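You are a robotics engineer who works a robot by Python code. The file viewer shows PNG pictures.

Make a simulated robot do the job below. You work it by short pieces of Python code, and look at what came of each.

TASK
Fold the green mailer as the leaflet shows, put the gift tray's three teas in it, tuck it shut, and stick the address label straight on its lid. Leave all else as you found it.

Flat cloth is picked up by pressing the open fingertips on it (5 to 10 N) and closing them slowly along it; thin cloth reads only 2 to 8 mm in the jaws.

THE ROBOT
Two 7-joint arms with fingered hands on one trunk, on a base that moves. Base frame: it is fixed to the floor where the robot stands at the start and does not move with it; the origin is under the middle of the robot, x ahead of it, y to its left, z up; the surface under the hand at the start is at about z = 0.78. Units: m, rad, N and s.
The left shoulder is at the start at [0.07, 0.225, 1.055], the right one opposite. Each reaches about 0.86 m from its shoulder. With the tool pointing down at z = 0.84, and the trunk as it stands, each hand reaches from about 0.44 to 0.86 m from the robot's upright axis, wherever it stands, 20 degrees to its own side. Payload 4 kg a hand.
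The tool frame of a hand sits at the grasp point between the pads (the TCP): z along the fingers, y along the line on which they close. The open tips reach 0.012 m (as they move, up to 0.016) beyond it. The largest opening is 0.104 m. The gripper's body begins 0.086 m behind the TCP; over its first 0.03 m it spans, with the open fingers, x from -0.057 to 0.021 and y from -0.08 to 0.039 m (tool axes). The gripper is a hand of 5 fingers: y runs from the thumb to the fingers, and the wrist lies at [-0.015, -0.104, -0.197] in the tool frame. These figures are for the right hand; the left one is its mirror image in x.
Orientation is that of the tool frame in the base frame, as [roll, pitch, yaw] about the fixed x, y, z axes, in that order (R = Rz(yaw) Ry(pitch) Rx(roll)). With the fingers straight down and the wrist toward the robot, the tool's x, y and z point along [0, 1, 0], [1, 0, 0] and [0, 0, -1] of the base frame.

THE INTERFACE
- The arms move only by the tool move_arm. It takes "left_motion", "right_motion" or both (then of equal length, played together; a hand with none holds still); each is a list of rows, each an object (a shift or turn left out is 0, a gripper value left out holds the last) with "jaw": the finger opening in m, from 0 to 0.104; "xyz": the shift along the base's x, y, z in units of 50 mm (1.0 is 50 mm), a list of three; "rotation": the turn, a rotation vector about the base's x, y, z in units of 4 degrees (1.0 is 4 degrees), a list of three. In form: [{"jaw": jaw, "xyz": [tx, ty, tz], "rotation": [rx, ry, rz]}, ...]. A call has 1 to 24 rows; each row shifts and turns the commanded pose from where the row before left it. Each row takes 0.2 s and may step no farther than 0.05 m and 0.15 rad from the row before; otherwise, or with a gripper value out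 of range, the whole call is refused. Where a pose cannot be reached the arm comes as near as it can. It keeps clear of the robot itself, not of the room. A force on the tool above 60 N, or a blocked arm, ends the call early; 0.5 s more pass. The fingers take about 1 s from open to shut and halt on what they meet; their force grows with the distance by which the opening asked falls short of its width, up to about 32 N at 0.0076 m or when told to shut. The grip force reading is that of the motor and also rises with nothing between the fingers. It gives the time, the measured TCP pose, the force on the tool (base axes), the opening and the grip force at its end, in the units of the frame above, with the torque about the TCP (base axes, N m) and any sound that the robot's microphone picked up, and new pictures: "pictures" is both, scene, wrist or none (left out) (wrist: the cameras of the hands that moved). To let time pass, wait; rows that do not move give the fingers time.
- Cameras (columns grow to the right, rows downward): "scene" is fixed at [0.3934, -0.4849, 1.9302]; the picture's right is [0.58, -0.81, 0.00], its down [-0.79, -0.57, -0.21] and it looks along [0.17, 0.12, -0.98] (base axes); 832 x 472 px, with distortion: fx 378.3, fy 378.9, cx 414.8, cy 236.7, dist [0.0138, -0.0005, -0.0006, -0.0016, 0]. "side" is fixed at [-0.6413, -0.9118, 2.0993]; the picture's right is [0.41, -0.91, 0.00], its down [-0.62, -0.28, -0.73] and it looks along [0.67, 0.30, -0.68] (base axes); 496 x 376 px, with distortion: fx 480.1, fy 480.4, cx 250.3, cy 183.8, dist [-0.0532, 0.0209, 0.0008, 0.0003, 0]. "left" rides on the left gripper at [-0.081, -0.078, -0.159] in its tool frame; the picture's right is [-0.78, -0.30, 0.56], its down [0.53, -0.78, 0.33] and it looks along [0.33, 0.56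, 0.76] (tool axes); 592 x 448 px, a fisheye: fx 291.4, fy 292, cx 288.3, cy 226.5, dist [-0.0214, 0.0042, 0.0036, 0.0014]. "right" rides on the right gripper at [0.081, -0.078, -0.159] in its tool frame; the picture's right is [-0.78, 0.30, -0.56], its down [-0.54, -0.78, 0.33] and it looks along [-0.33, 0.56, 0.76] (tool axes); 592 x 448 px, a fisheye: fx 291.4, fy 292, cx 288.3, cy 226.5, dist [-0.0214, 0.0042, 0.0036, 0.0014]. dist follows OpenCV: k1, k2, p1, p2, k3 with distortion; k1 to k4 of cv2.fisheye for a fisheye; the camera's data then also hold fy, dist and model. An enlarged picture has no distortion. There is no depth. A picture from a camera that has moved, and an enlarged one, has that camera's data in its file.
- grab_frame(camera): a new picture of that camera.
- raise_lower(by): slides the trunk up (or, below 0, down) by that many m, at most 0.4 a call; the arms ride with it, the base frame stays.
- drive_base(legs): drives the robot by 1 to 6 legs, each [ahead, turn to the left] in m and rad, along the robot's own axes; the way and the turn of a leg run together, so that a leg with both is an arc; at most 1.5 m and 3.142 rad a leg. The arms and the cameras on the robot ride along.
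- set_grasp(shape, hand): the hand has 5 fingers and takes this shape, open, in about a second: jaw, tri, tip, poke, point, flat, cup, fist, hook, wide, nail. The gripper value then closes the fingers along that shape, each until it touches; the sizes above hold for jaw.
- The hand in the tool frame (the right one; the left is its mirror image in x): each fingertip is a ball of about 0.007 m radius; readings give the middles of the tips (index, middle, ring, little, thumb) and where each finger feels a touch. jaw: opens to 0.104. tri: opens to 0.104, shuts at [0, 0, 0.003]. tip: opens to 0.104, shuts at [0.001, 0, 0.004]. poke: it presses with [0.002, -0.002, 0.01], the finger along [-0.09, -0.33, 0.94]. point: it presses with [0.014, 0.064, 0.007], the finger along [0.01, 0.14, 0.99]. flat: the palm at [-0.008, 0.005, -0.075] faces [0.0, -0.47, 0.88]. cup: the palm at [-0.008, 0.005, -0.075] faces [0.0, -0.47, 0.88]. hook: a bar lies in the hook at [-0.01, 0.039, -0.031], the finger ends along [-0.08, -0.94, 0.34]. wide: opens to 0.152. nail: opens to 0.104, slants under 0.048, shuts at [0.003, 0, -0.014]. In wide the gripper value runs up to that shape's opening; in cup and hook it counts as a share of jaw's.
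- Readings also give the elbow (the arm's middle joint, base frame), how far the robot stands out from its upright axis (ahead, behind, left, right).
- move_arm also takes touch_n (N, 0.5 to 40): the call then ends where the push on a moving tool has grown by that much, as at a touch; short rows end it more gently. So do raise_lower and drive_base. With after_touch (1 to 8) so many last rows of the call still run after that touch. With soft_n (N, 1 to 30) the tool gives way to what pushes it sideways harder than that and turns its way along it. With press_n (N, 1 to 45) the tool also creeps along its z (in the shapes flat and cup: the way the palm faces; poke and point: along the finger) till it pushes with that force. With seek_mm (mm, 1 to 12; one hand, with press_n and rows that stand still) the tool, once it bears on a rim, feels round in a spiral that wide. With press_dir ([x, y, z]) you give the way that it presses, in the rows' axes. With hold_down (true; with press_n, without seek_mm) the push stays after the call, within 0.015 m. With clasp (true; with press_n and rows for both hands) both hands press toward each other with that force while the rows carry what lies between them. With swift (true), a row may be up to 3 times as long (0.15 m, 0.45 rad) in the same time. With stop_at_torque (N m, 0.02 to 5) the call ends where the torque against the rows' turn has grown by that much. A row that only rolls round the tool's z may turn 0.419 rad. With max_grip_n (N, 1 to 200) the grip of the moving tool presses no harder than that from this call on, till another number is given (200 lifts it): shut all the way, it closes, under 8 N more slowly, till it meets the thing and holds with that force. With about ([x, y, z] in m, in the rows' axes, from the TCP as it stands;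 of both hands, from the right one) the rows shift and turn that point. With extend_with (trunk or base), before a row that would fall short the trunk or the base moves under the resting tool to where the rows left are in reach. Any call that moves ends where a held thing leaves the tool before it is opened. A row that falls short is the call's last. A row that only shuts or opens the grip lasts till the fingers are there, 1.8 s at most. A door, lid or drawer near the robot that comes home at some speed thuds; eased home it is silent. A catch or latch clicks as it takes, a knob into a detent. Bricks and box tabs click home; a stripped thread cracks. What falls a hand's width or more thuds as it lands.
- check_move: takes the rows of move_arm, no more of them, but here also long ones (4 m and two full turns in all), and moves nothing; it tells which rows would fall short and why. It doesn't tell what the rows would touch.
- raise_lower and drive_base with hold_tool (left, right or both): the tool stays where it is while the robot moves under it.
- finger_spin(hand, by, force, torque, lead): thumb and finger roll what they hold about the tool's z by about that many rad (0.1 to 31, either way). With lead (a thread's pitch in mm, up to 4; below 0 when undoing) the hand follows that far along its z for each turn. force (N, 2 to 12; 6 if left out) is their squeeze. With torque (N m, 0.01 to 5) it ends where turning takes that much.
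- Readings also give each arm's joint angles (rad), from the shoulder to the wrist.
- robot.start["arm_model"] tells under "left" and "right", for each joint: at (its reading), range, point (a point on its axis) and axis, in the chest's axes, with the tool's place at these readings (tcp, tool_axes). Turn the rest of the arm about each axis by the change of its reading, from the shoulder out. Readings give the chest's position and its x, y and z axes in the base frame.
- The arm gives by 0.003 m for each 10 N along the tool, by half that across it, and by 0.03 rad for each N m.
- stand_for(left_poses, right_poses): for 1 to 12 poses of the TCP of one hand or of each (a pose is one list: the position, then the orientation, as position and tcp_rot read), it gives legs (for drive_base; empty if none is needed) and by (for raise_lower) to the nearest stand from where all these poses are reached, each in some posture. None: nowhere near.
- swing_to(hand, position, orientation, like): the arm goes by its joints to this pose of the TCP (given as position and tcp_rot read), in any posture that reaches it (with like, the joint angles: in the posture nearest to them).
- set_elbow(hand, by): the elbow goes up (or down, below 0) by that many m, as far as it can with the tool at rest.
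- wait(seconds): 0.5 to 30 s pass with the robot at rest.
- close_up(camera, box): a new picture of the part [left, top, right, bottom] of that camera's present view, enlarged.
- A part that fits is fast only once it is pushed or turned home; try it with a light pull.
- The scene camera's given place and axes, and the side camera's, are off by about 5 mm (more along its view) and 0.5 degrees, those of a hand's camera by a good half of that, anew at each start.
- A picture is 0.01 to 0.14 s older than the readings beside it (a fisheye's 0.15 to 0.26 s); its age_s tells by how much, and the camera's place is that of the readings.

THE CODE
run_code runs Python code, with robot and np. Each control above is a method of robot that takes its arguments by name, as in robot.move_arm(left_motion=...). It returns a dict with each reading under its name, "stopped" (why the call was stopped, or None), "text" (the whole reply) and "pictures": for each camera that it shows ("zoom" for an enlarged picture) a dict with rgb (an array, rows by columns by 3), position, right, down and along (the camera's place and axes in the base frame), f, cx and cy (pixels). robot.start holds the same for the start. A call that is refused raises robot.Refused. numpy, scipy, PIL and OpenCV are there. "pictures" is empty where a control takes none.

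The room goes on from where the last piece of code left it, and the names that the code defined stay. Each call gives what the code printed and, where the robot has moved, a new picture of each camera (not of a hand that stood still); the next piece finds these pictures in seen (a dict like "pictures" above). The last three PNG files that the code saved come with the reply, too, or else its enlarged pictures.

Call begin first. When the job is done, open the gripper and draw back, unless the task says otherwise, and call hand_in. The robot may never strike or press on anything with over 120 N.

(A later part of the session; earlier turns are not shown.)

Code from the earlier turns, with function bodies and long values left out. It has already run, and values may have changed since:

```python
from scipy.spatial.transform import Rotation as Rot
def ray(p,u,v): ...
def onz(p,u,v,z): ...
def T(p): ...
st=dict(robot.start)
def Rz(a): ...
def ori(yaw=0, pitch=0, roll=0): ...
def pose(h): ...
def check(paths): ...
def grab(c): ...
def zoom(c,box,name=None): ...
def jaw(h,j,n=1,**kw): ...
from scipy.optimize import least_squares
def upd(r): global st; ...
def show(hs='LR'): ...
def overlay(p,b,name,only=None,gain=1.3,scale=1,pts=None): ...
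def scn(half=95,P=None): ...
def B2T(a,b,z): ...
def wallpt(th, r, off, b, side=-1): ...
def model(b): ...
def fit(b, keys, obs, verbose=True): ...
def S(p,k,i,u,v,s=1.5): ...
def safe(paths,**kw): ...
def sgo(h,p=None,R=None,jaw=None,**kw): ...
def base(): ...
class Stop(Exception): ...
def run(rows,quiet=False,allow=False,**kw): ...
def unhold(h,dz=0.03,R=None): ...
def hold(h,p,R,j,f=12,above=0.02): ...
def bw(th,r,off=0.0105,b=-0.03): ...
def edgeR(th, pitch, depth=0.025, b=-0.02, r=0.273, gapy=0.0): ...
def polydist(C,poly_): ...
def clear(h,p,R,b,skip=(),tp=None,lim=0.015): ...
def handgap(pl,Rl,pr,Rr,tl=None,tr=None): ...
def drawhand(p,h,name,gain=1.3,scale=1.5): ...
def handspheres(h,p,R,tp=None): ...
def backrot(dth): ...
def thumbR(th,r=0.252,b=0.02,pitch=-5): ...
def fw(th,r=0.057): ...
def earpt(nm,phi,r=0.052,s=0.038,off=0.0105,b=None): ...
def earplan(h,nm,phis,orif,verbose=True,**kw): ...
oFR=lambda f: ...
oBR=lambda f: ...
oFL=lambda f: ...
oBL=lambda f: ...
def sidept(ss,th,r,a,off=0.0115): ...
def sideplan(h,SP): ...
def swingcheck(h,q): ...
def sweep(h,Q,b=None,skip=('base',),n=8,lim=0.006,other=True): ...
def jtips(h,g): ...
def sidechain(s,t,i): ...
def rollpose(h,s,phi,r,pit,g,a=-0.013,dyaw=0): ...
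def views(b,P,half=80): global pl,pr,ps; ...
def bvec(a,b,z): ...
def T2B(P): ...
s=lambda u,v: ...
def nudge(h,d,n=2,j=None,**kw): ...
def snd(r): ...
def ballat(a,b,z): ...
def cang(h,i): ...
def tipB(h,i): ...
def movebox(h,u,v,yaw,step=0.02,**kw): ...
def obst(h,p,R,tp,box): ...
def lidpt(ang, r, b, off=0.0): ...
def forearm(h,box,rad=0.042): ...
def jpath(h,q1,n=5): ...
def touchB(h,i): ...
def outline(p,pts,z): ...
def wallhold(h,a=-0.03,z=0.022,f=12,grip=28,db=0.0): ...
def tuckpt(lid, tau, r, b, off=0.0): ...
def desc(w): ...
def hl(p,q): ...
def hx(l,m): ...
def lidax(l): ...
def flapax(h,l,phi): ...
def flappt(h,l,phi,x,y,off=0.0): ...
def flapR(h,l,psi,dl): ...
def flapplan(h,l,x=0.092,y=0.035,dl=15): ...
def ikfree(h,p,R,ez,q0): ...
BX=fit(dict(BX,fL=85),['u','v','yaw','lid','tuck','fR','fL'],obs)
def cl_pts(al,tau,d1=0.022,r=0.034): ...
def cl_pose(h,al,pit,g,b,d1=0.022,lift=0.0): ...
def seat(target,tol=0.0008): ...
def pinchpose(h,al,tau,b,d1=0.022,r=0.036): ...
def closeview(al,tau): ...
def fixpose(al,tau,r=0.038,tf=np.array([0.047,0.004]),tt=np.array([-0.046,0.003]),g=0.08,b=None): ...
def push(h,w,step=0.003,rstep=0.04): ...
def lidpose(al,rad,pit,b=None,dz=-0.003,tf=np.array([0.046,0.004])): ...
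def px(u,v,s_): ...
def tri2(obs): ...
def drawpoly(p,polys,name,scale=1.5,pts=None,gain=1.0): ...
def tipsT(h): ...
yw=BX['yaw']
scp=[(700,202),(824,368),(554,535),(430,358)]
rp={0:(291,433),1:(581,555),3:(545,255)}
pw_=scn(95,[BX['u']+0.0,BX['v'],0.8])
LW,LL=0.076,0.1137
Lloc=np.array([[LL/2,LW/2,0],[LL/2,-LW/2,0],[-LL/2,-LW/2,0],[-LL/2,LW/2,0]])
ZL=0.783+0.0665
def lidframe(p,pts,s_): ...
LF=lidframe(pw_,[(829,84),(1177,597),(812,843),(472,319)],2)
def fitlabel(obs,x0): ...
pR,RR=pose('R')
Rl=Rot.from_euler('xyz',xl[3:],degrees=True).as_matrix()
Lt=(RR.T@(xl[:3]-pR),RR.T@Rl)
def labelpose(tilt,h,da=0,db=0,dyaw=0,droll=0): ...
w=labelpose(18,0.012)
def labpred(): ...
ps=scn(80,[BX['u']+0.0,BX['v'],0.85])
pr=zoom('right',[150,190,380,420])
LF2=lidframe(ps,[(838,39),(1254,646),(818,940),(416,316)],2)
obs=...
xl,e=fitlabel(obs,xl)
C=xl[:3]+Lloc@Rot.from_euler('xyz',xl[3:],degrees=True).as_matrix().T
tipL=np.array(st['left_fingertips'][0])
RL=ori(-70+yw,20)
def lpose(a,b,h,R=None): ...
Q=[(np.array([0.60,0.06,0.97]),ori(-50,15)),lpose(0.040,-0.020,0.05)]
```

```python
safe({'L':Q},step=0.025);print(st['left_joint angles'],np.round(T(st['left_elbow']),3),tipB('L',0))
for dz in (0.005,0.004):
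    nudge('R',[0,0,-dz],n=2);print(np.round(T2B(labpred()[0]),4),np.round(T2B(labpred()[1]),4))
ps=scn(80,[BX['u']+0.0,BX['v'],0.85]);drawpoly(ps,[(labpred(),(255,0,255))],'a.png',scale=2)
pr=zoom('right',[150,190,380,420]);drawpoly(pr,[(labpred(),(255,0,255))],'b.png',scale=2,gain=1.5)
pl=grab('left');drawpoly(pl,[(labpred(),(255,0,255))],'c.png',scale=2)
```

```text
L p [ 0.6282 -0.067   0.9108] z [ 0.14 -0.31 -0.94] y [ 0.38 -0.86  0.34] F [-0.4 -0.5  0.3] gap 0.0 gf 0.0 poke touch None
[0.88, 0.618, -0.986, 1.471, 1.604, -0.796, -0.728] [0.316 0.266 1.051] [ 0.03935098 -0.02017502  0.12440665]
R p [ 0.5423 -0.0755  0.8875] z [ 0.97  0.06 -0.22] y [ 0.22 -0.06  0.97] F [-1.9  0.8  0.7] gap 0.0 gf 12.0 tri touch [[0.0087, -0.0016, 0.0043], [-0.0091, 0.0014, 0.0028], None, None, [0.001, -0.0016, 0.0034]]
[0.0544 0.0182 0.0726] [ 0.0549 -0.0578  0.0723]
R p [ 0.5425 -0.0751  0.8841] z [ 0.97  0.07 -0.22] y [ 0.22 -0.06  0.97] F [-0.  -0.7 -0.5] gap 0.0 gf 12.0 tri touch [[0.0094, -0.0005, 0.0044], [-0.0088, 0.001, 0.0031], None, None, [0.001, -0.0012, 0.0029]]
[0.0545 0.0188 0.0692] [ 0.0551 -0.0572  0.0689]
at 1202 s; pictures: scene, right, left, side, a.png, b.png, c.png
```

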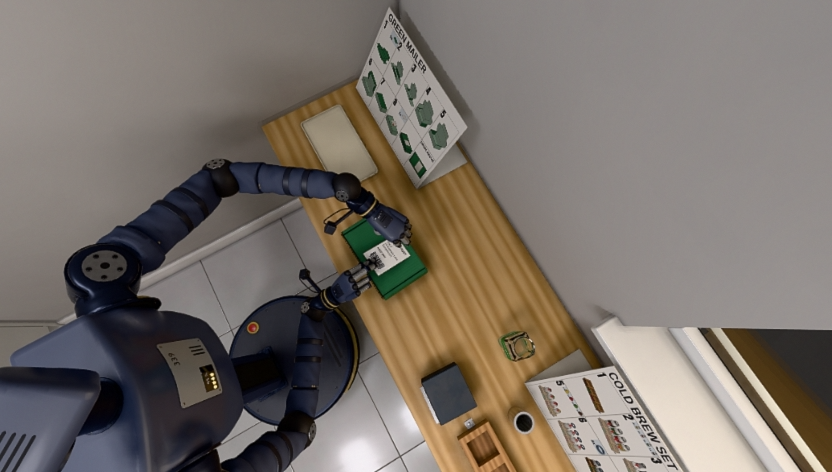

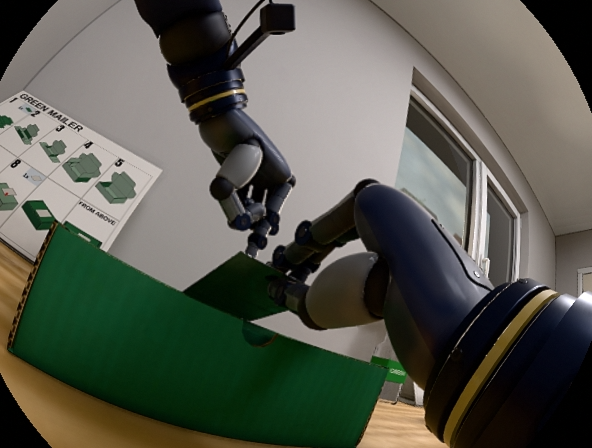

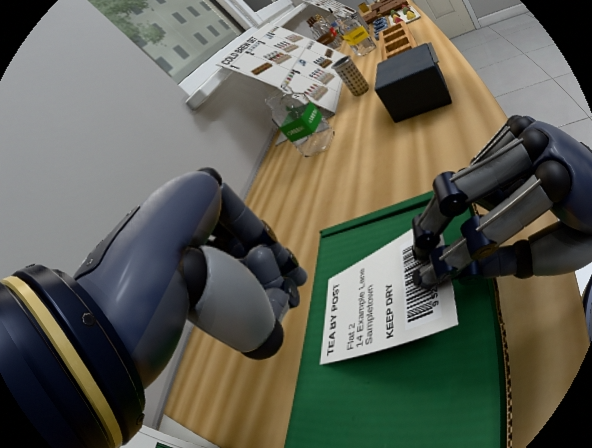

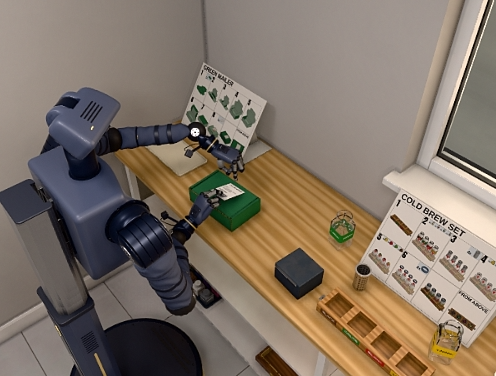

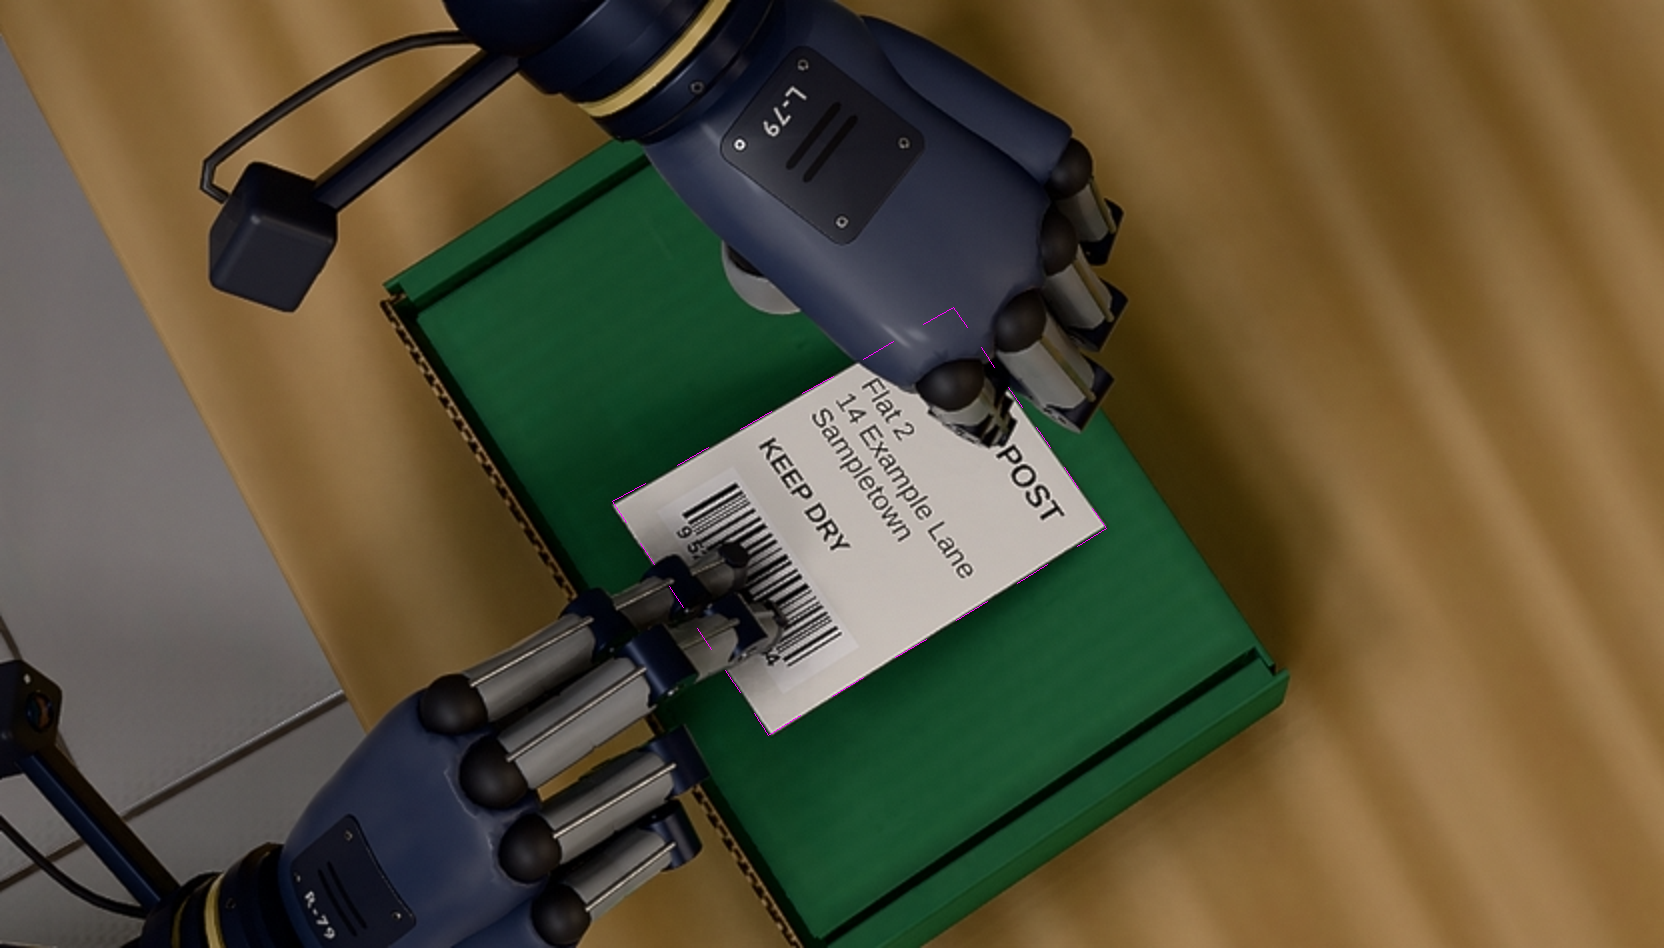

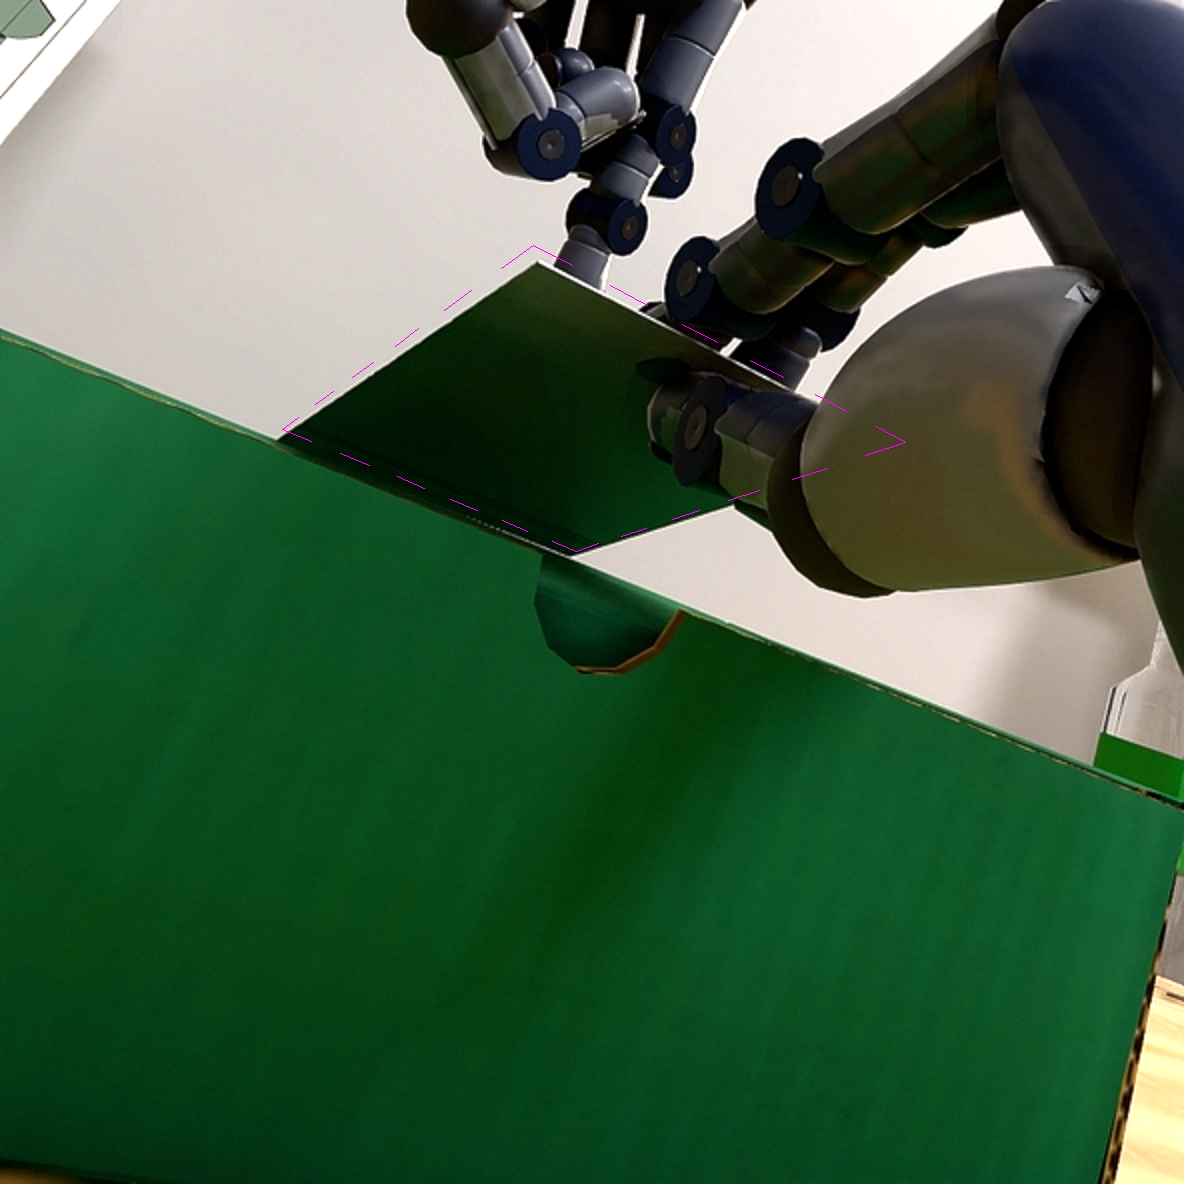

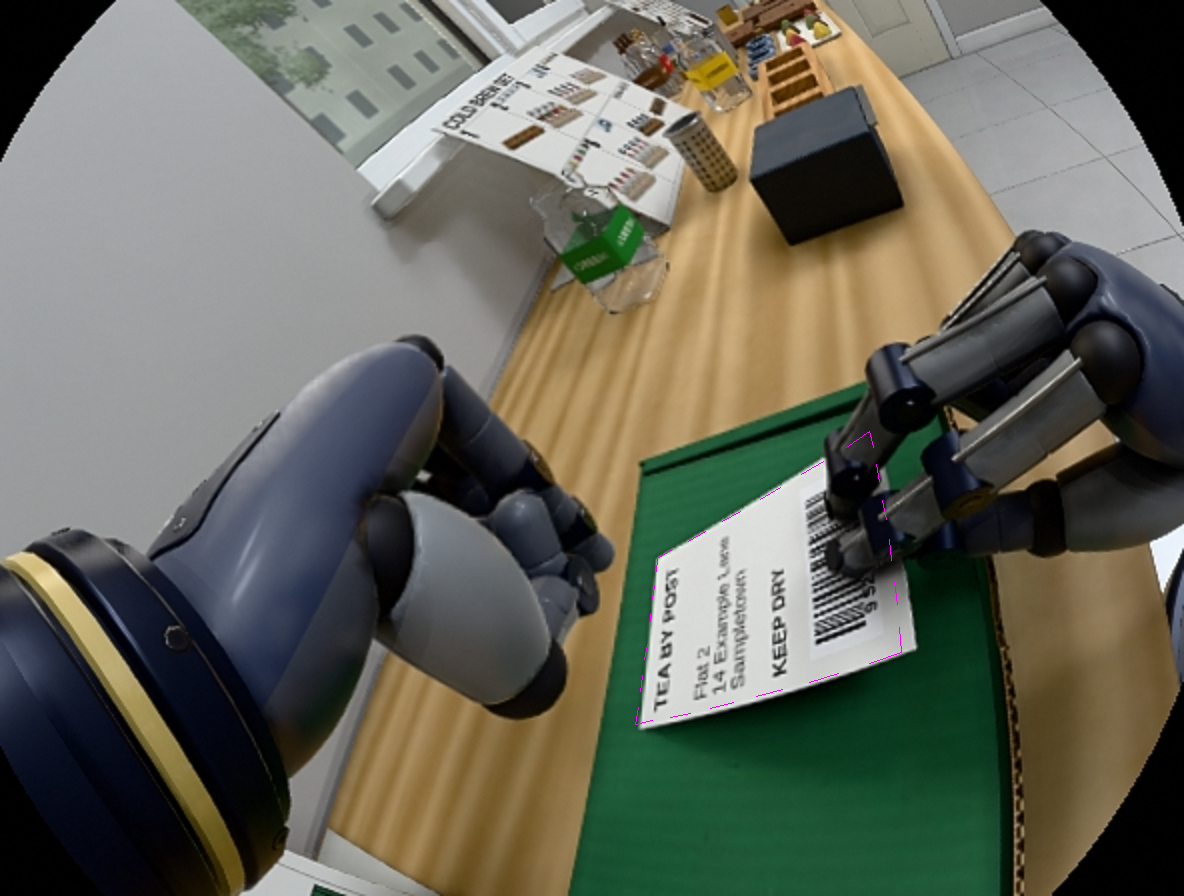

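```python
safe({'L':[lpose(0.044,-0.019,0.014)]},step=0.012,quiet=True);print(tipB('L',0))
r=run({'L':[{'xyz':[0,0,-0.05]}]*8},touch_n=1.5,quiet=True);snd(r);show('LR');print(tipB('L',0))
r=run({'L':[{}]*3},press_n=3,hold_down=True,press_dir=[0,0,-1]);snd(r);show('R');print(tipB('L',0))
ps=scn(80,[BX['u']+0.0,BX['v'],0.85]);drawpoly(ps,[(labpred(),(255,0,255))],'a.png',scale=1.5)
pr=zoom('right',[150,190,380,420]);drawpoly(pr,[(labpred(),(255,0,255))],'b.png',scale=1.5,gain=1.5)
pl=zoom('left',[260,150,560,450]);drawpoly(pl,[(labpred(),(255,0,255))],'c.png',scale=2)
```

```text
[ 0.04493242 -0.0197067   0.08910877]
  >> stopped in row 7 (left hand): the force on the tool changed by as much as was asked; the commanded pose now lies on the row's line, as far along as the tool got
L p [ 0.6343 -0.0641  0.864 ] z [ 0.14 -0.31 -0.94] y [ 0.39 -0.85  0.34] F [-0.4  0.   1.3] gap 0.0 gf 0.0 poke touch [[-0.0048, 0.0012, 0.0097], None, None, None, None]
R p [ 0.5424 -0.075   0.8843] z [ 0.97  0.06 -0.22] y [ 0.22 -0.06  0.97] F [-0.2 -0.1  1. ] gap 0.0 gf 11.8 tri touch [[0.0073, -0.0009, 0.0043], [-0.0087, 0.0005, 0.0022], None, None, [0.0015, -0.0006, 0.0029]]
[ 0.04661211 -0.01966167  0.07813402]
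  >> left_still pressing with: 3
L p [ 0.6345 -0.0642  0.8627] z [ 0.14 -0.31 -0.94] y [ 0.39 -0.85  0.34] F [ 0.6 -0.8  2.8] gap 0.0 gf 0.1 poke touch [[-0.0035, 0.004, 0.0114], None, None, None, None]
R p [ 0.5423 -0.0752  0.8841] z [ 0.97  0.06 -0.22] y [ 0.22 -0.06  0.97] F [-0.3  0.1 -0.3] gap 0.0 gf 11.7 tri touch [[0.0094, -0.0008, 0.0043], [-0.0088, 0.0005, 0.0027], None, None, [0.0013, -0.001, 0.0024]]
[ 0.04620714 -0.02117811  0.07684866]
Traceback (most recent call last):
  File "code265", line 6, in <module>
    pl=zoom('left',[260,150,560,450]);drawpoly(pl,[(labpred(),(255,0,255))],'c.png',scale=2)
  File "code5", line 61, in zoom
    p=camT(robot.close_up(camera=c,box=[int(round(b)) for b in box])['pictures']['zoom'])
           ~~~~~~~~~~~~~~^^^^^^^^^^^^^^^^^^^^^^^^^^^^^^^^^^^^^^^^^^^
Refused: 450 is not a number from 0 to 448
at 1206 s; pictures: scene, left, side, a.png, b.png
```

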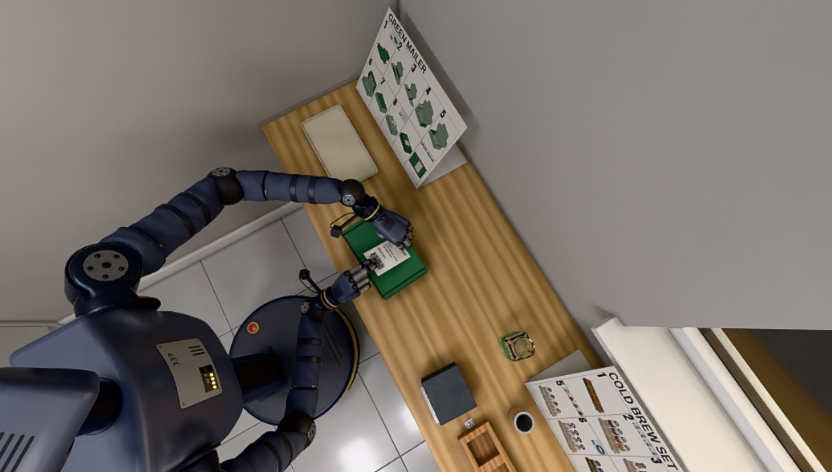

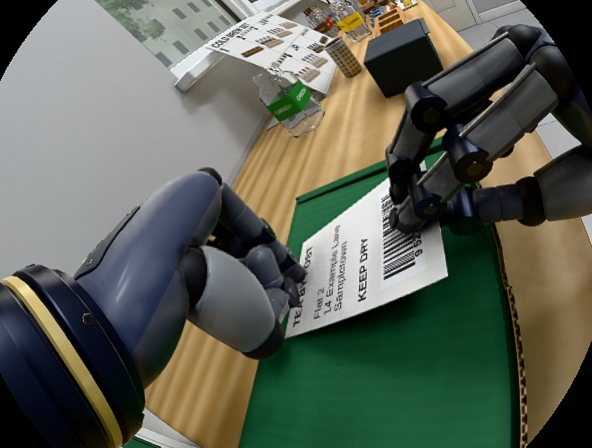

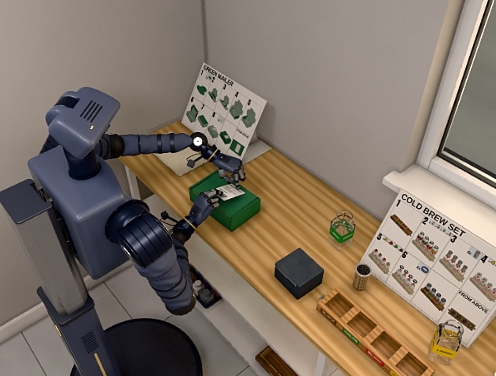

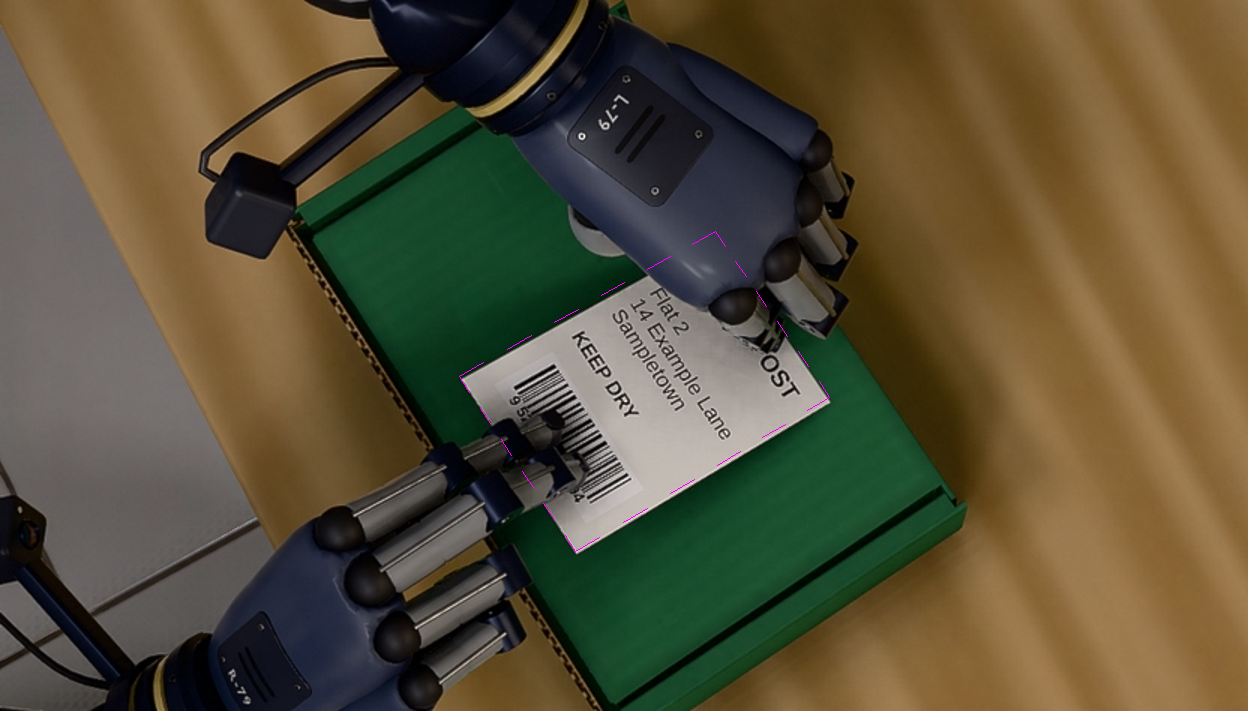

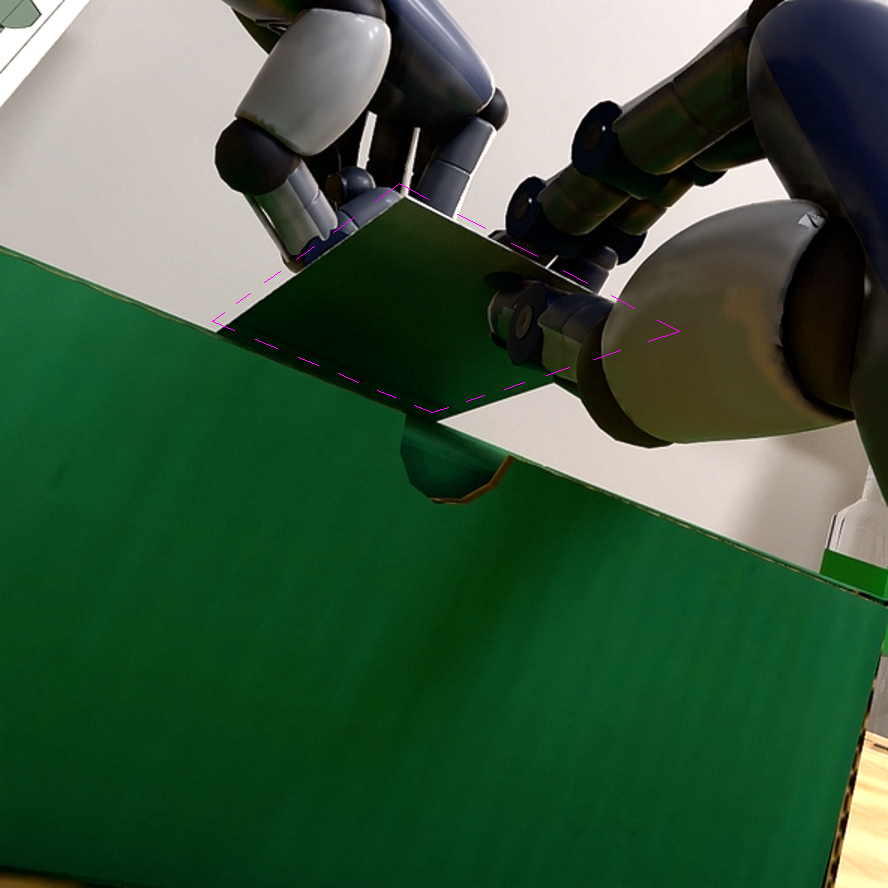

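```python
r=jaw('R',0.009);snd(r);print(st['right_fingertips'],clear('R',*pose('R'),BX,lim=0.015));show('L')
for k in range(3):
    r=nudge('R',bvec(-0.006,0,0),n=1,allow=True);snd(r);print(r['stopped'])
show('L');print(tipB('L',0))
ps=scn(80,[BX['u']+0.0,BX['v'],0.85]);drawpoly(ps,[],'a.png',scale=1.5)
pr=zoom('right',[150,190,380,420]);drawpoly(pr,[],'b.png',scale=1.5,gain=1.5)
pl=zoom('left',[260,140,560,440]);drawpoly(pl,[],'c.png',scale=1.5)
```

```text
>> left_still pressing with: 3
R p [ 0.5423 -0.0752  0.8843] z [ 0.97  0.06 -0.22] y [ 0.22 -0.06  0.97] F [-0.6 -0.7  0.5] gap 0.0079 gf 0.2 tri touch [None, None, None, None, [0.0004, -0.0054, 0.0039]]
[[0.0079, 0.0112, 0.0046], [-0.009, 0.0103, 0.0039], [-0.0251, -0.007, -0.0555], [-0.0379, -0.0064, -0.0628], [0.0004, -0.0133, 0.0018]] [('F', 'thumb', 2), ('lid', 'thumb', 3), ('tuck', 'thumb', 5)]
L p [ 0.6342 -0.0642  0.8627] z [ 0.14 -0.31 -0.94] y [ 0.39 -0.85  0.34] F [-0.7  0.5  3.7] gap 0.0 gf 0.1 poke touch [[-0.0049, 0.0018, 0.0096], None, None, None, None]
  >> left_still pressing with: 3
R p [ 0.538  -0.0742  0.885 ] z [ 0.97  0.06 -0.22] y [ 0.22 -0.06  0.97] F [ 0.2 -0.4 -1.1] gap 0.0079 gf 0.1 tri touch None
None
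  >> left_still pressing with: 3
R p [ 0.5287 -0.0758  0.8849] z [ 0.97  0.07 -0.22] y [ 0.22 -0.06  0.97] F [-0.2 -0.1  0.1] gap 0.0078 gf 0.0 tri touch None
None
  >> left_still pressing with: 3
R p [ 0.5261 -0.0769  0.8843] z [ 0.97  0.06 -0.22] y [ 0.22 -0.06  0.97] F [-0.5 -0.3 -1.7] gap 0.0078 gf 0.0 tri touch None
None
L p [ 0.6342 -0.0641  0.8616] z [ 0.14 -0.31 -0.94] y [ 0.39 -0.85  0.34] F [-0.6  1.   3.5] gap 0.0 gf 0.0 poke touch [[-0.0042, 0.0028, 0.011], None, None, None, None]
[ 0.04590689 -0.02036632  0.07667324]
at 1209 s; pictures: scene, right, side, a.png, b.png, c.png
```

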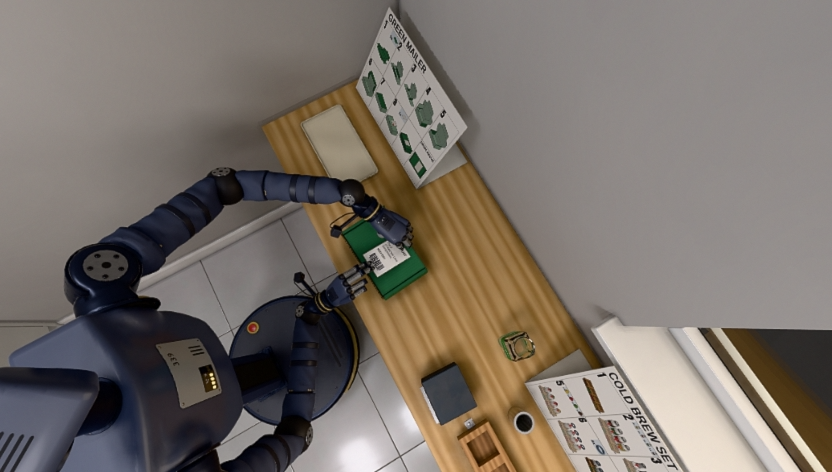

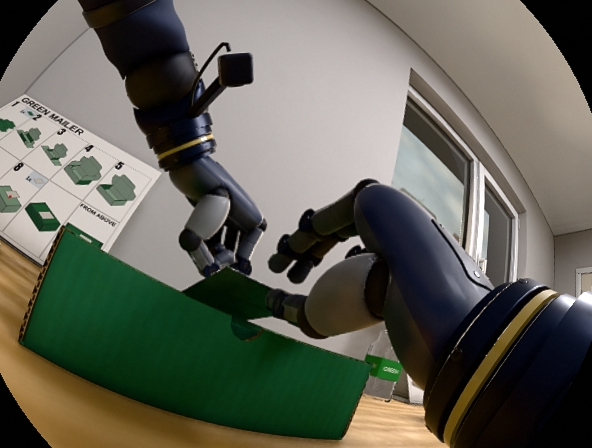

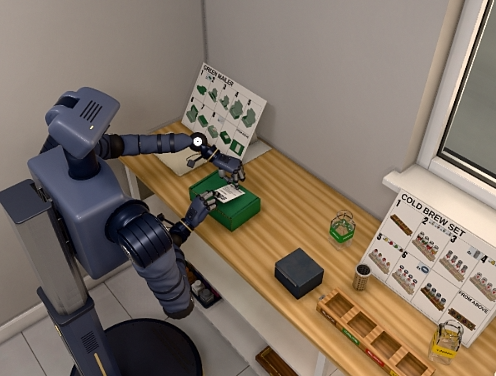

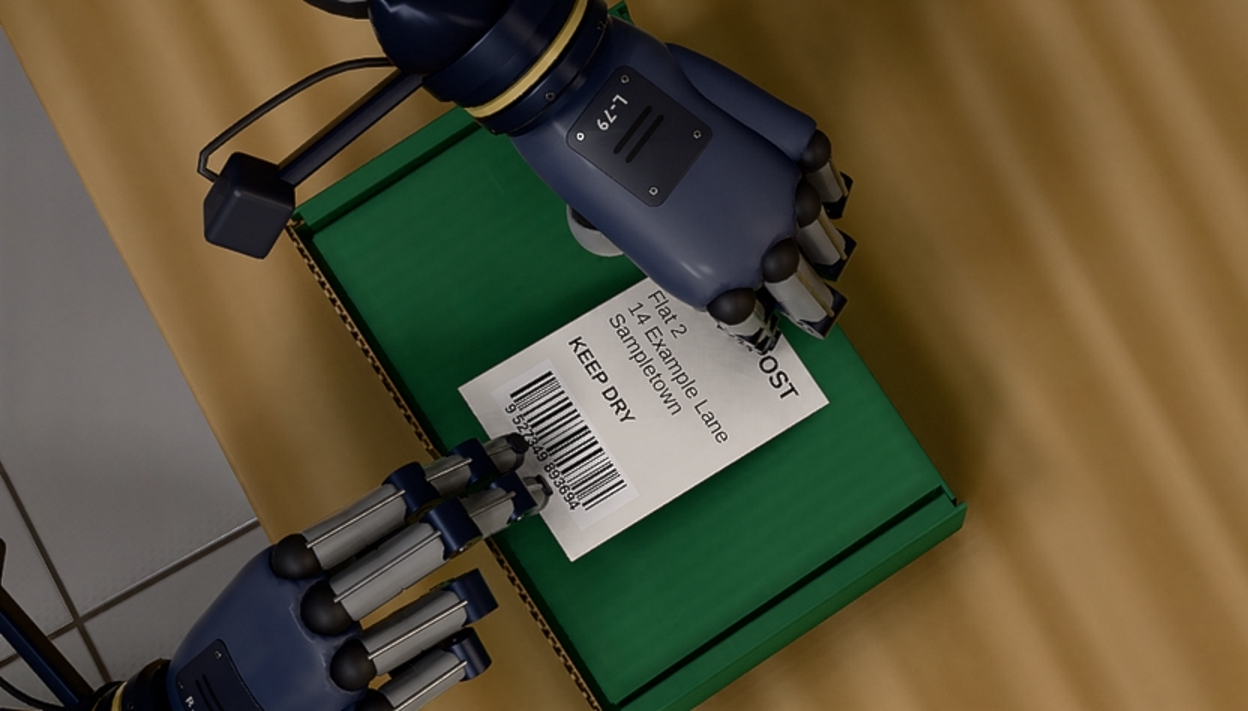

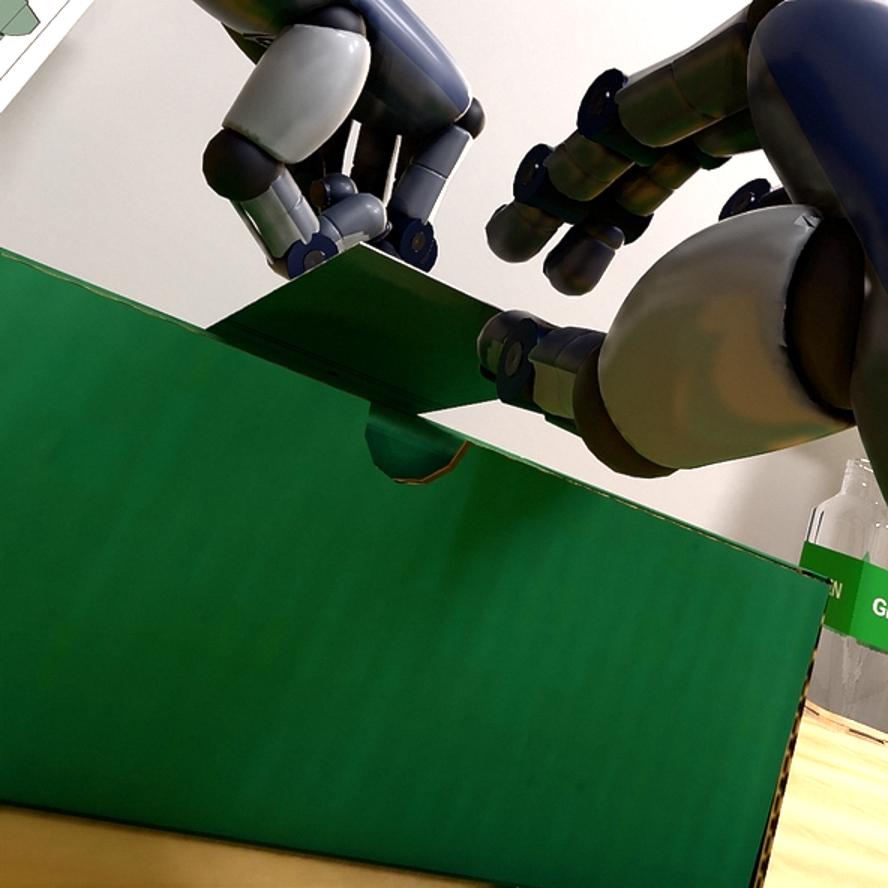

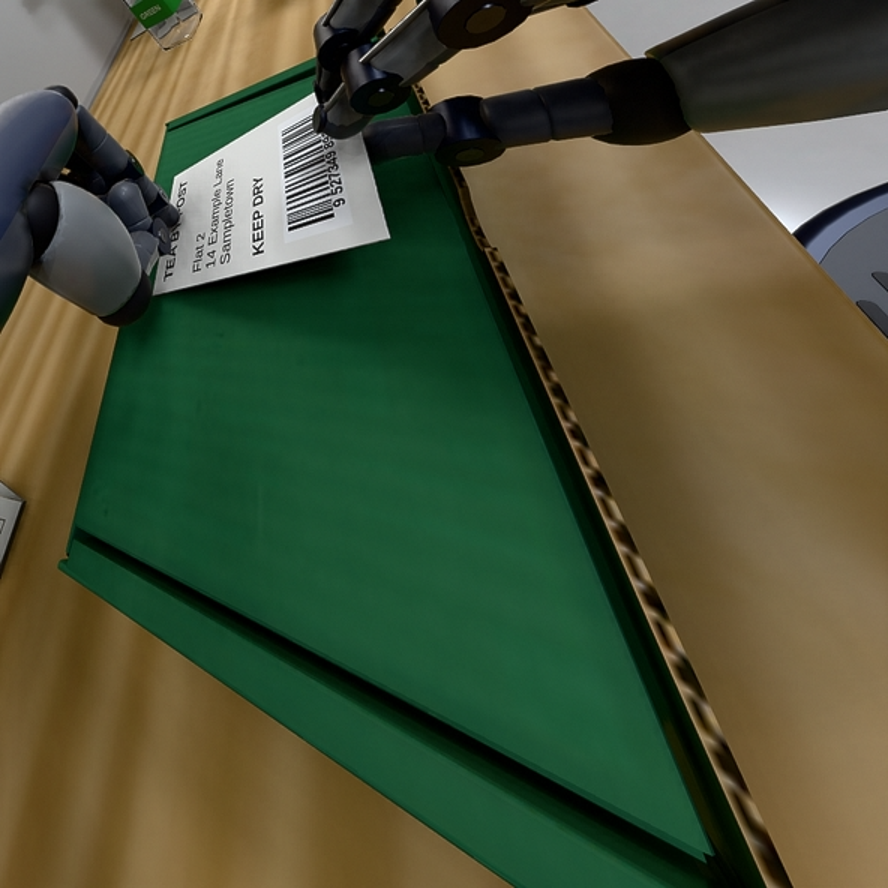

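```python
for k in range(3):
    r=nudge('R',bvec(-0.005,0,0),n=1,allow=True);snd(r);print(r['stopped'])
r=upd(robot.wait(seconds=1));snd(r);show('L');print(tipB('L',0))
ps=scn(80,[BX['u']+0.0,BX['v'],0.85]);drawpoly(ps,[],'a.png',scale=1.5)
pr=zoom('right',[150,190,380,420]);drawpoly(pr,[],'b.png',scale=1.5,gain=1.5)
pl=zoom('left',[260,140,560,440]);drawpoly(pl,[],'c.png',scale=1.5)
```

```text
>> left_still pressing with: 3
R p [ 0.5198 -0.078   0.8847] z [ 0.97  0.06 -0.22] y [ 0.22 -0.06  0.97] F [-0.4  1.   0.8] gap 0.0073 gf 0.0 tri touch None
None
  >> left_still pressing with: 3
R p [ 0.5152 -0.0776  0.8851] z [ 0.97  0.06 -0.22] y [ 0.22 -0.06  0.97] F [-0.7 -0.2  0.4] gap 0.0073 gf 0.1 tri touch None
None
  >> left_still pressing with: 3
R p [ 0.5103 -0.0785  0.8846] z [ 0.97  0.06 -0.22] y [ 0.22 -0.06  0.97] F [-0.6  0.7  0.1] gap 0.0073 gf 0.2 tri touch None
None
L p [ 0.6339 -0.0637  0.8597] z [ 0.14 -0.31 -0.94] y [ 0.39 -0.85  0.34] F [-0.9  1.4  3.3] gap 0.0 gf 0.2 poke touch [[-0.0043, 0.0032, 0.0108], None, None, None, None]
[ 0.04654924 -0.01952035  0.07378522]
at 1213 s; pictures: scene, right, side, a.png, b.png, c.png
```

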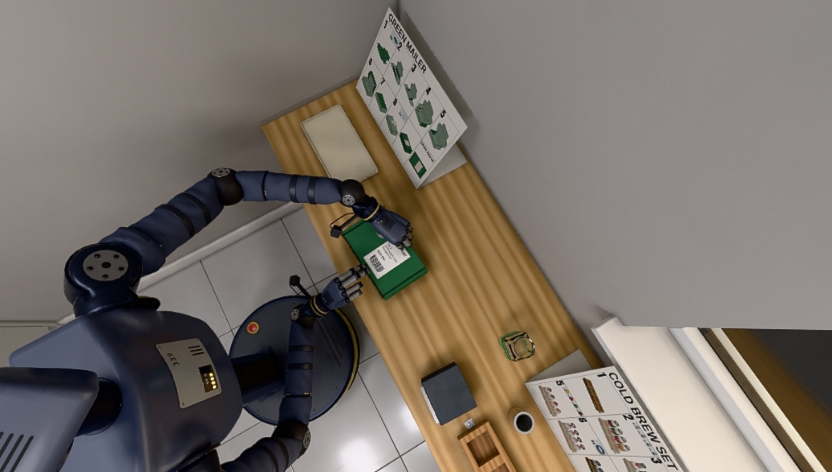

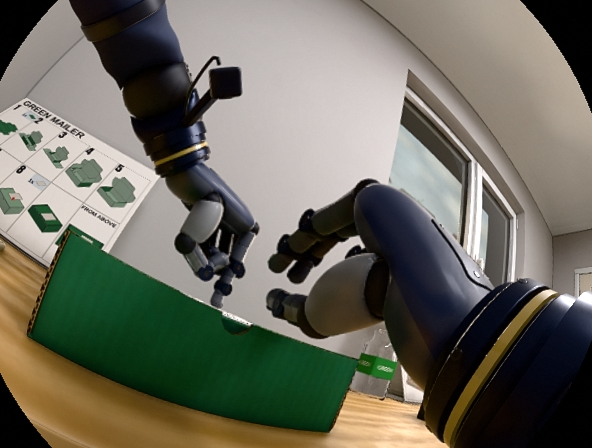

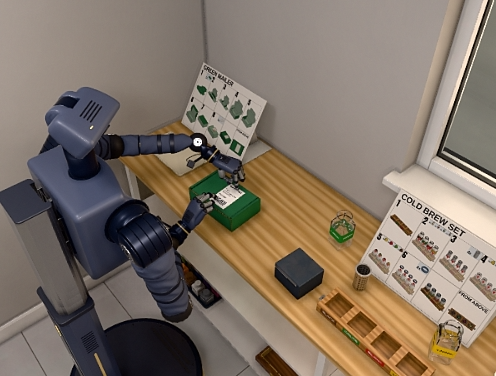

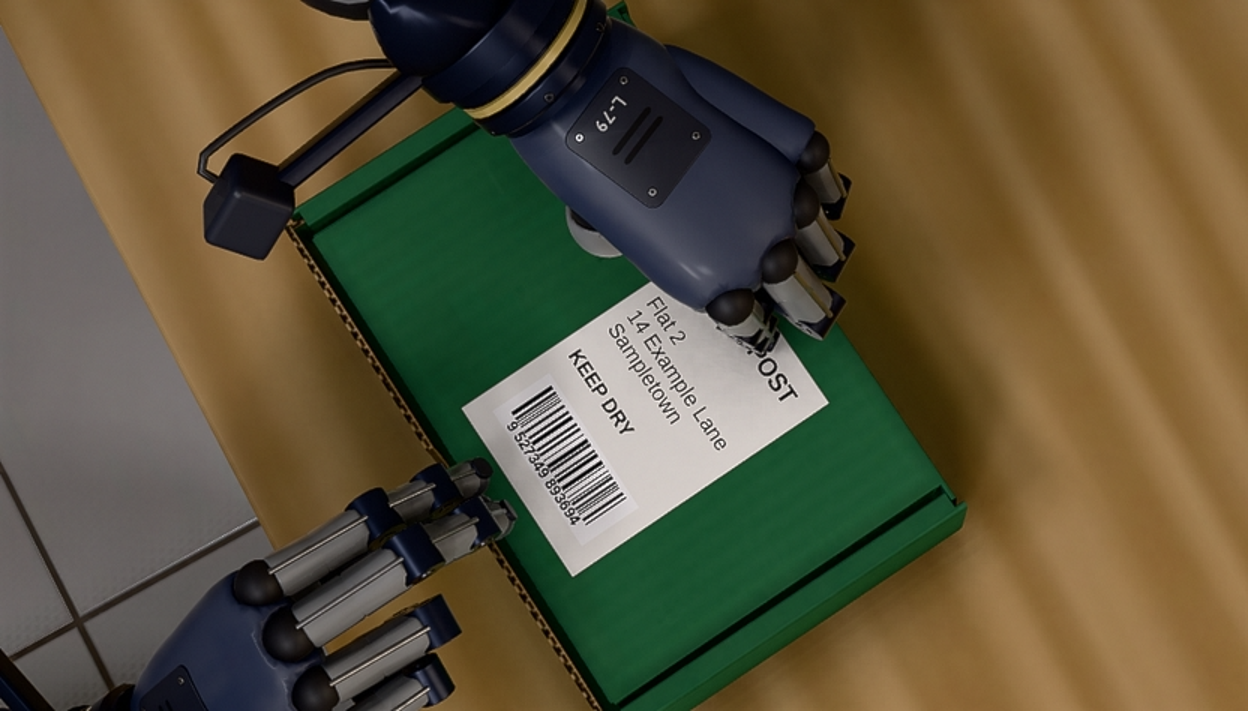

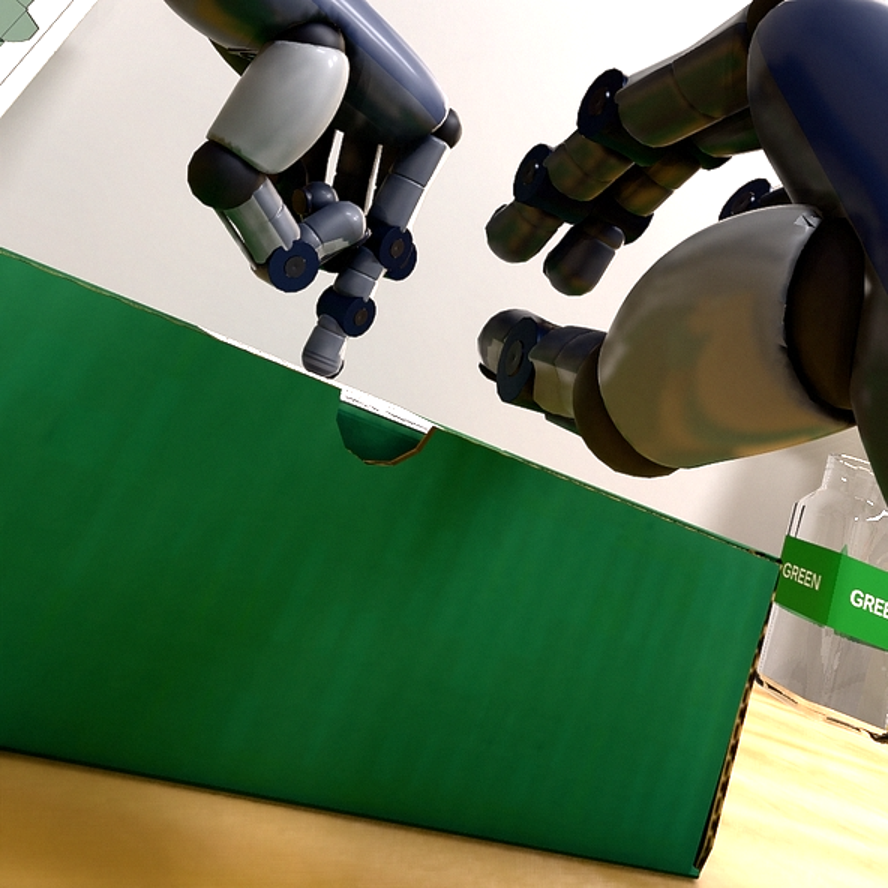

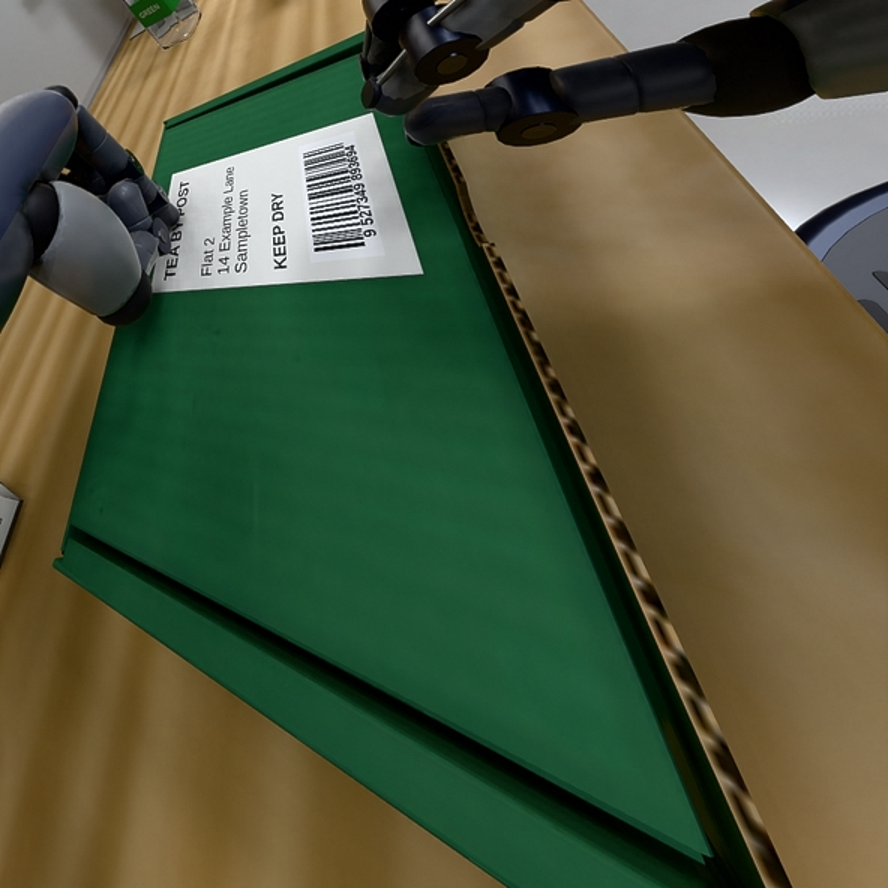

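```python
P=np.array([onz(ps,*px(*q,1.5),ZL) for q in [(829,403),(573,577),(462,408)]])
print(np.round((P-LF2[0])@Rz(4.6),4))
print('long side',np.degrees(np.arctan2(*(P[0]-P[1])[1::-1])),'short side',np.degrees(np.arctan2(*(P[2]-P[1])[1::-1]))-90,'lid',LF2[1],LF2[2])
Pr=np.array([onz(ps,*px(*q,1.5),ZL) for q in [(941,484),(613,705)]]);print('right lid edge',np.degrees(np.arctan2(*(Pr[0]-Pr[1])[1::-1])))
```

```text
[[ 0.0544 -0.0567  0.    ]
 [-0.059  -0.0577  0.    ]
 [-0.0591  0.0178  0.    ]]
long side 5.105332698689806 short side 4.682161885994432 lid 4.884919084405556 4.442184715330157
right lid edge 4.567231060889682
at 1213 s; pictures: none, as the robot has not moved
```

```python
r=run({'L':[{}]*4},press_n=8,hold_down=True,press_dir=[0,0,-1]);snd(r)
p,R=pose('R')
Q=[(p+bvec(-0.015,0,0.03),R,0.02),(np.array([0.51,-0.20,0.95]),ori(5,70),0.03),(np.array([0.57,-0.31,0.99]),ori(15,45),0.03),(np.array([0.55,-0.29,1.03]),ori(40,15),0.03)]
print(sweep('R',Q));safe({'R':Q},step=0.025);print(st['right_joint angles'])
unhold('L',0.012)
def dab(a,b,f=8):
    safe({'L':[lpose(a,b,0.008)]},step=0.02,quiet=True)
    run({'L':[{'xyz':[0,0,-0.06]}]*6},touch_n=2,quiet=True,allow=True)
    r=run({'L':[{}]*4},press_n=f,press_dir=[0,0,-1],quiet=True);snd(r)
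    t=tipB('L',0);F=T(st['left_contact_force'])
    nudge('L',[0,0,0.013],n=1,quiet=True,allow=True)
    print('pressed',np.round(t,4),np.round(F,1))
for a,b in[(0.0,-0.021),(-0.047,-0.021)]: dab(a,b)
ps=scn(80,[BX['u']+0.0,BX['v'],0.85]);drawpoly(ps,[],'a.png',scale=1.5)
```

```text
>> left_still pressing with: 8
L p [ 0.6339 -0.0638  0.8595] z [ 0.15 -0.31 -0.94] y [ 0.39 -0.85  0.34] F [-1.2  1.6  7. ] gap 0.0 gf 0.0 poke touch [[-0.0051, 0.0044, 0.0101], None, None, None, None]
{}
  >> left_still pressing with: 8
R p [ 0.5489 -0.2872  1.032 ] z [ 0.2   0.17 -0.97] y [0.74 0.62 0.26] F [ 0.9 -0.5  0.2] gap 0.0319 gf 0.0 tri touch None
[1.011, 1.066, -1.004, 2.155, 1.073, -0.909, 0.394]
  >> stopped in row 5 (left hand): the force on the tool changed by as much as was asked; the commanded pose now lies on the row's line, as far along as the tool got
pressed [ 0.0009 -0.0214  0.0719] [-2.3  1.1  7.2]
  >> stopped in row 6 (left hand): the force on the tool changed by as much as was asked; the commanded pose now lies on the row's line, as far along as the tool got
pressed [-0.0486 -0.0209  0.0708] [-1.6  1.9  8.7]
at 1229 s; pictures: scene, right, left, side, a.png
```

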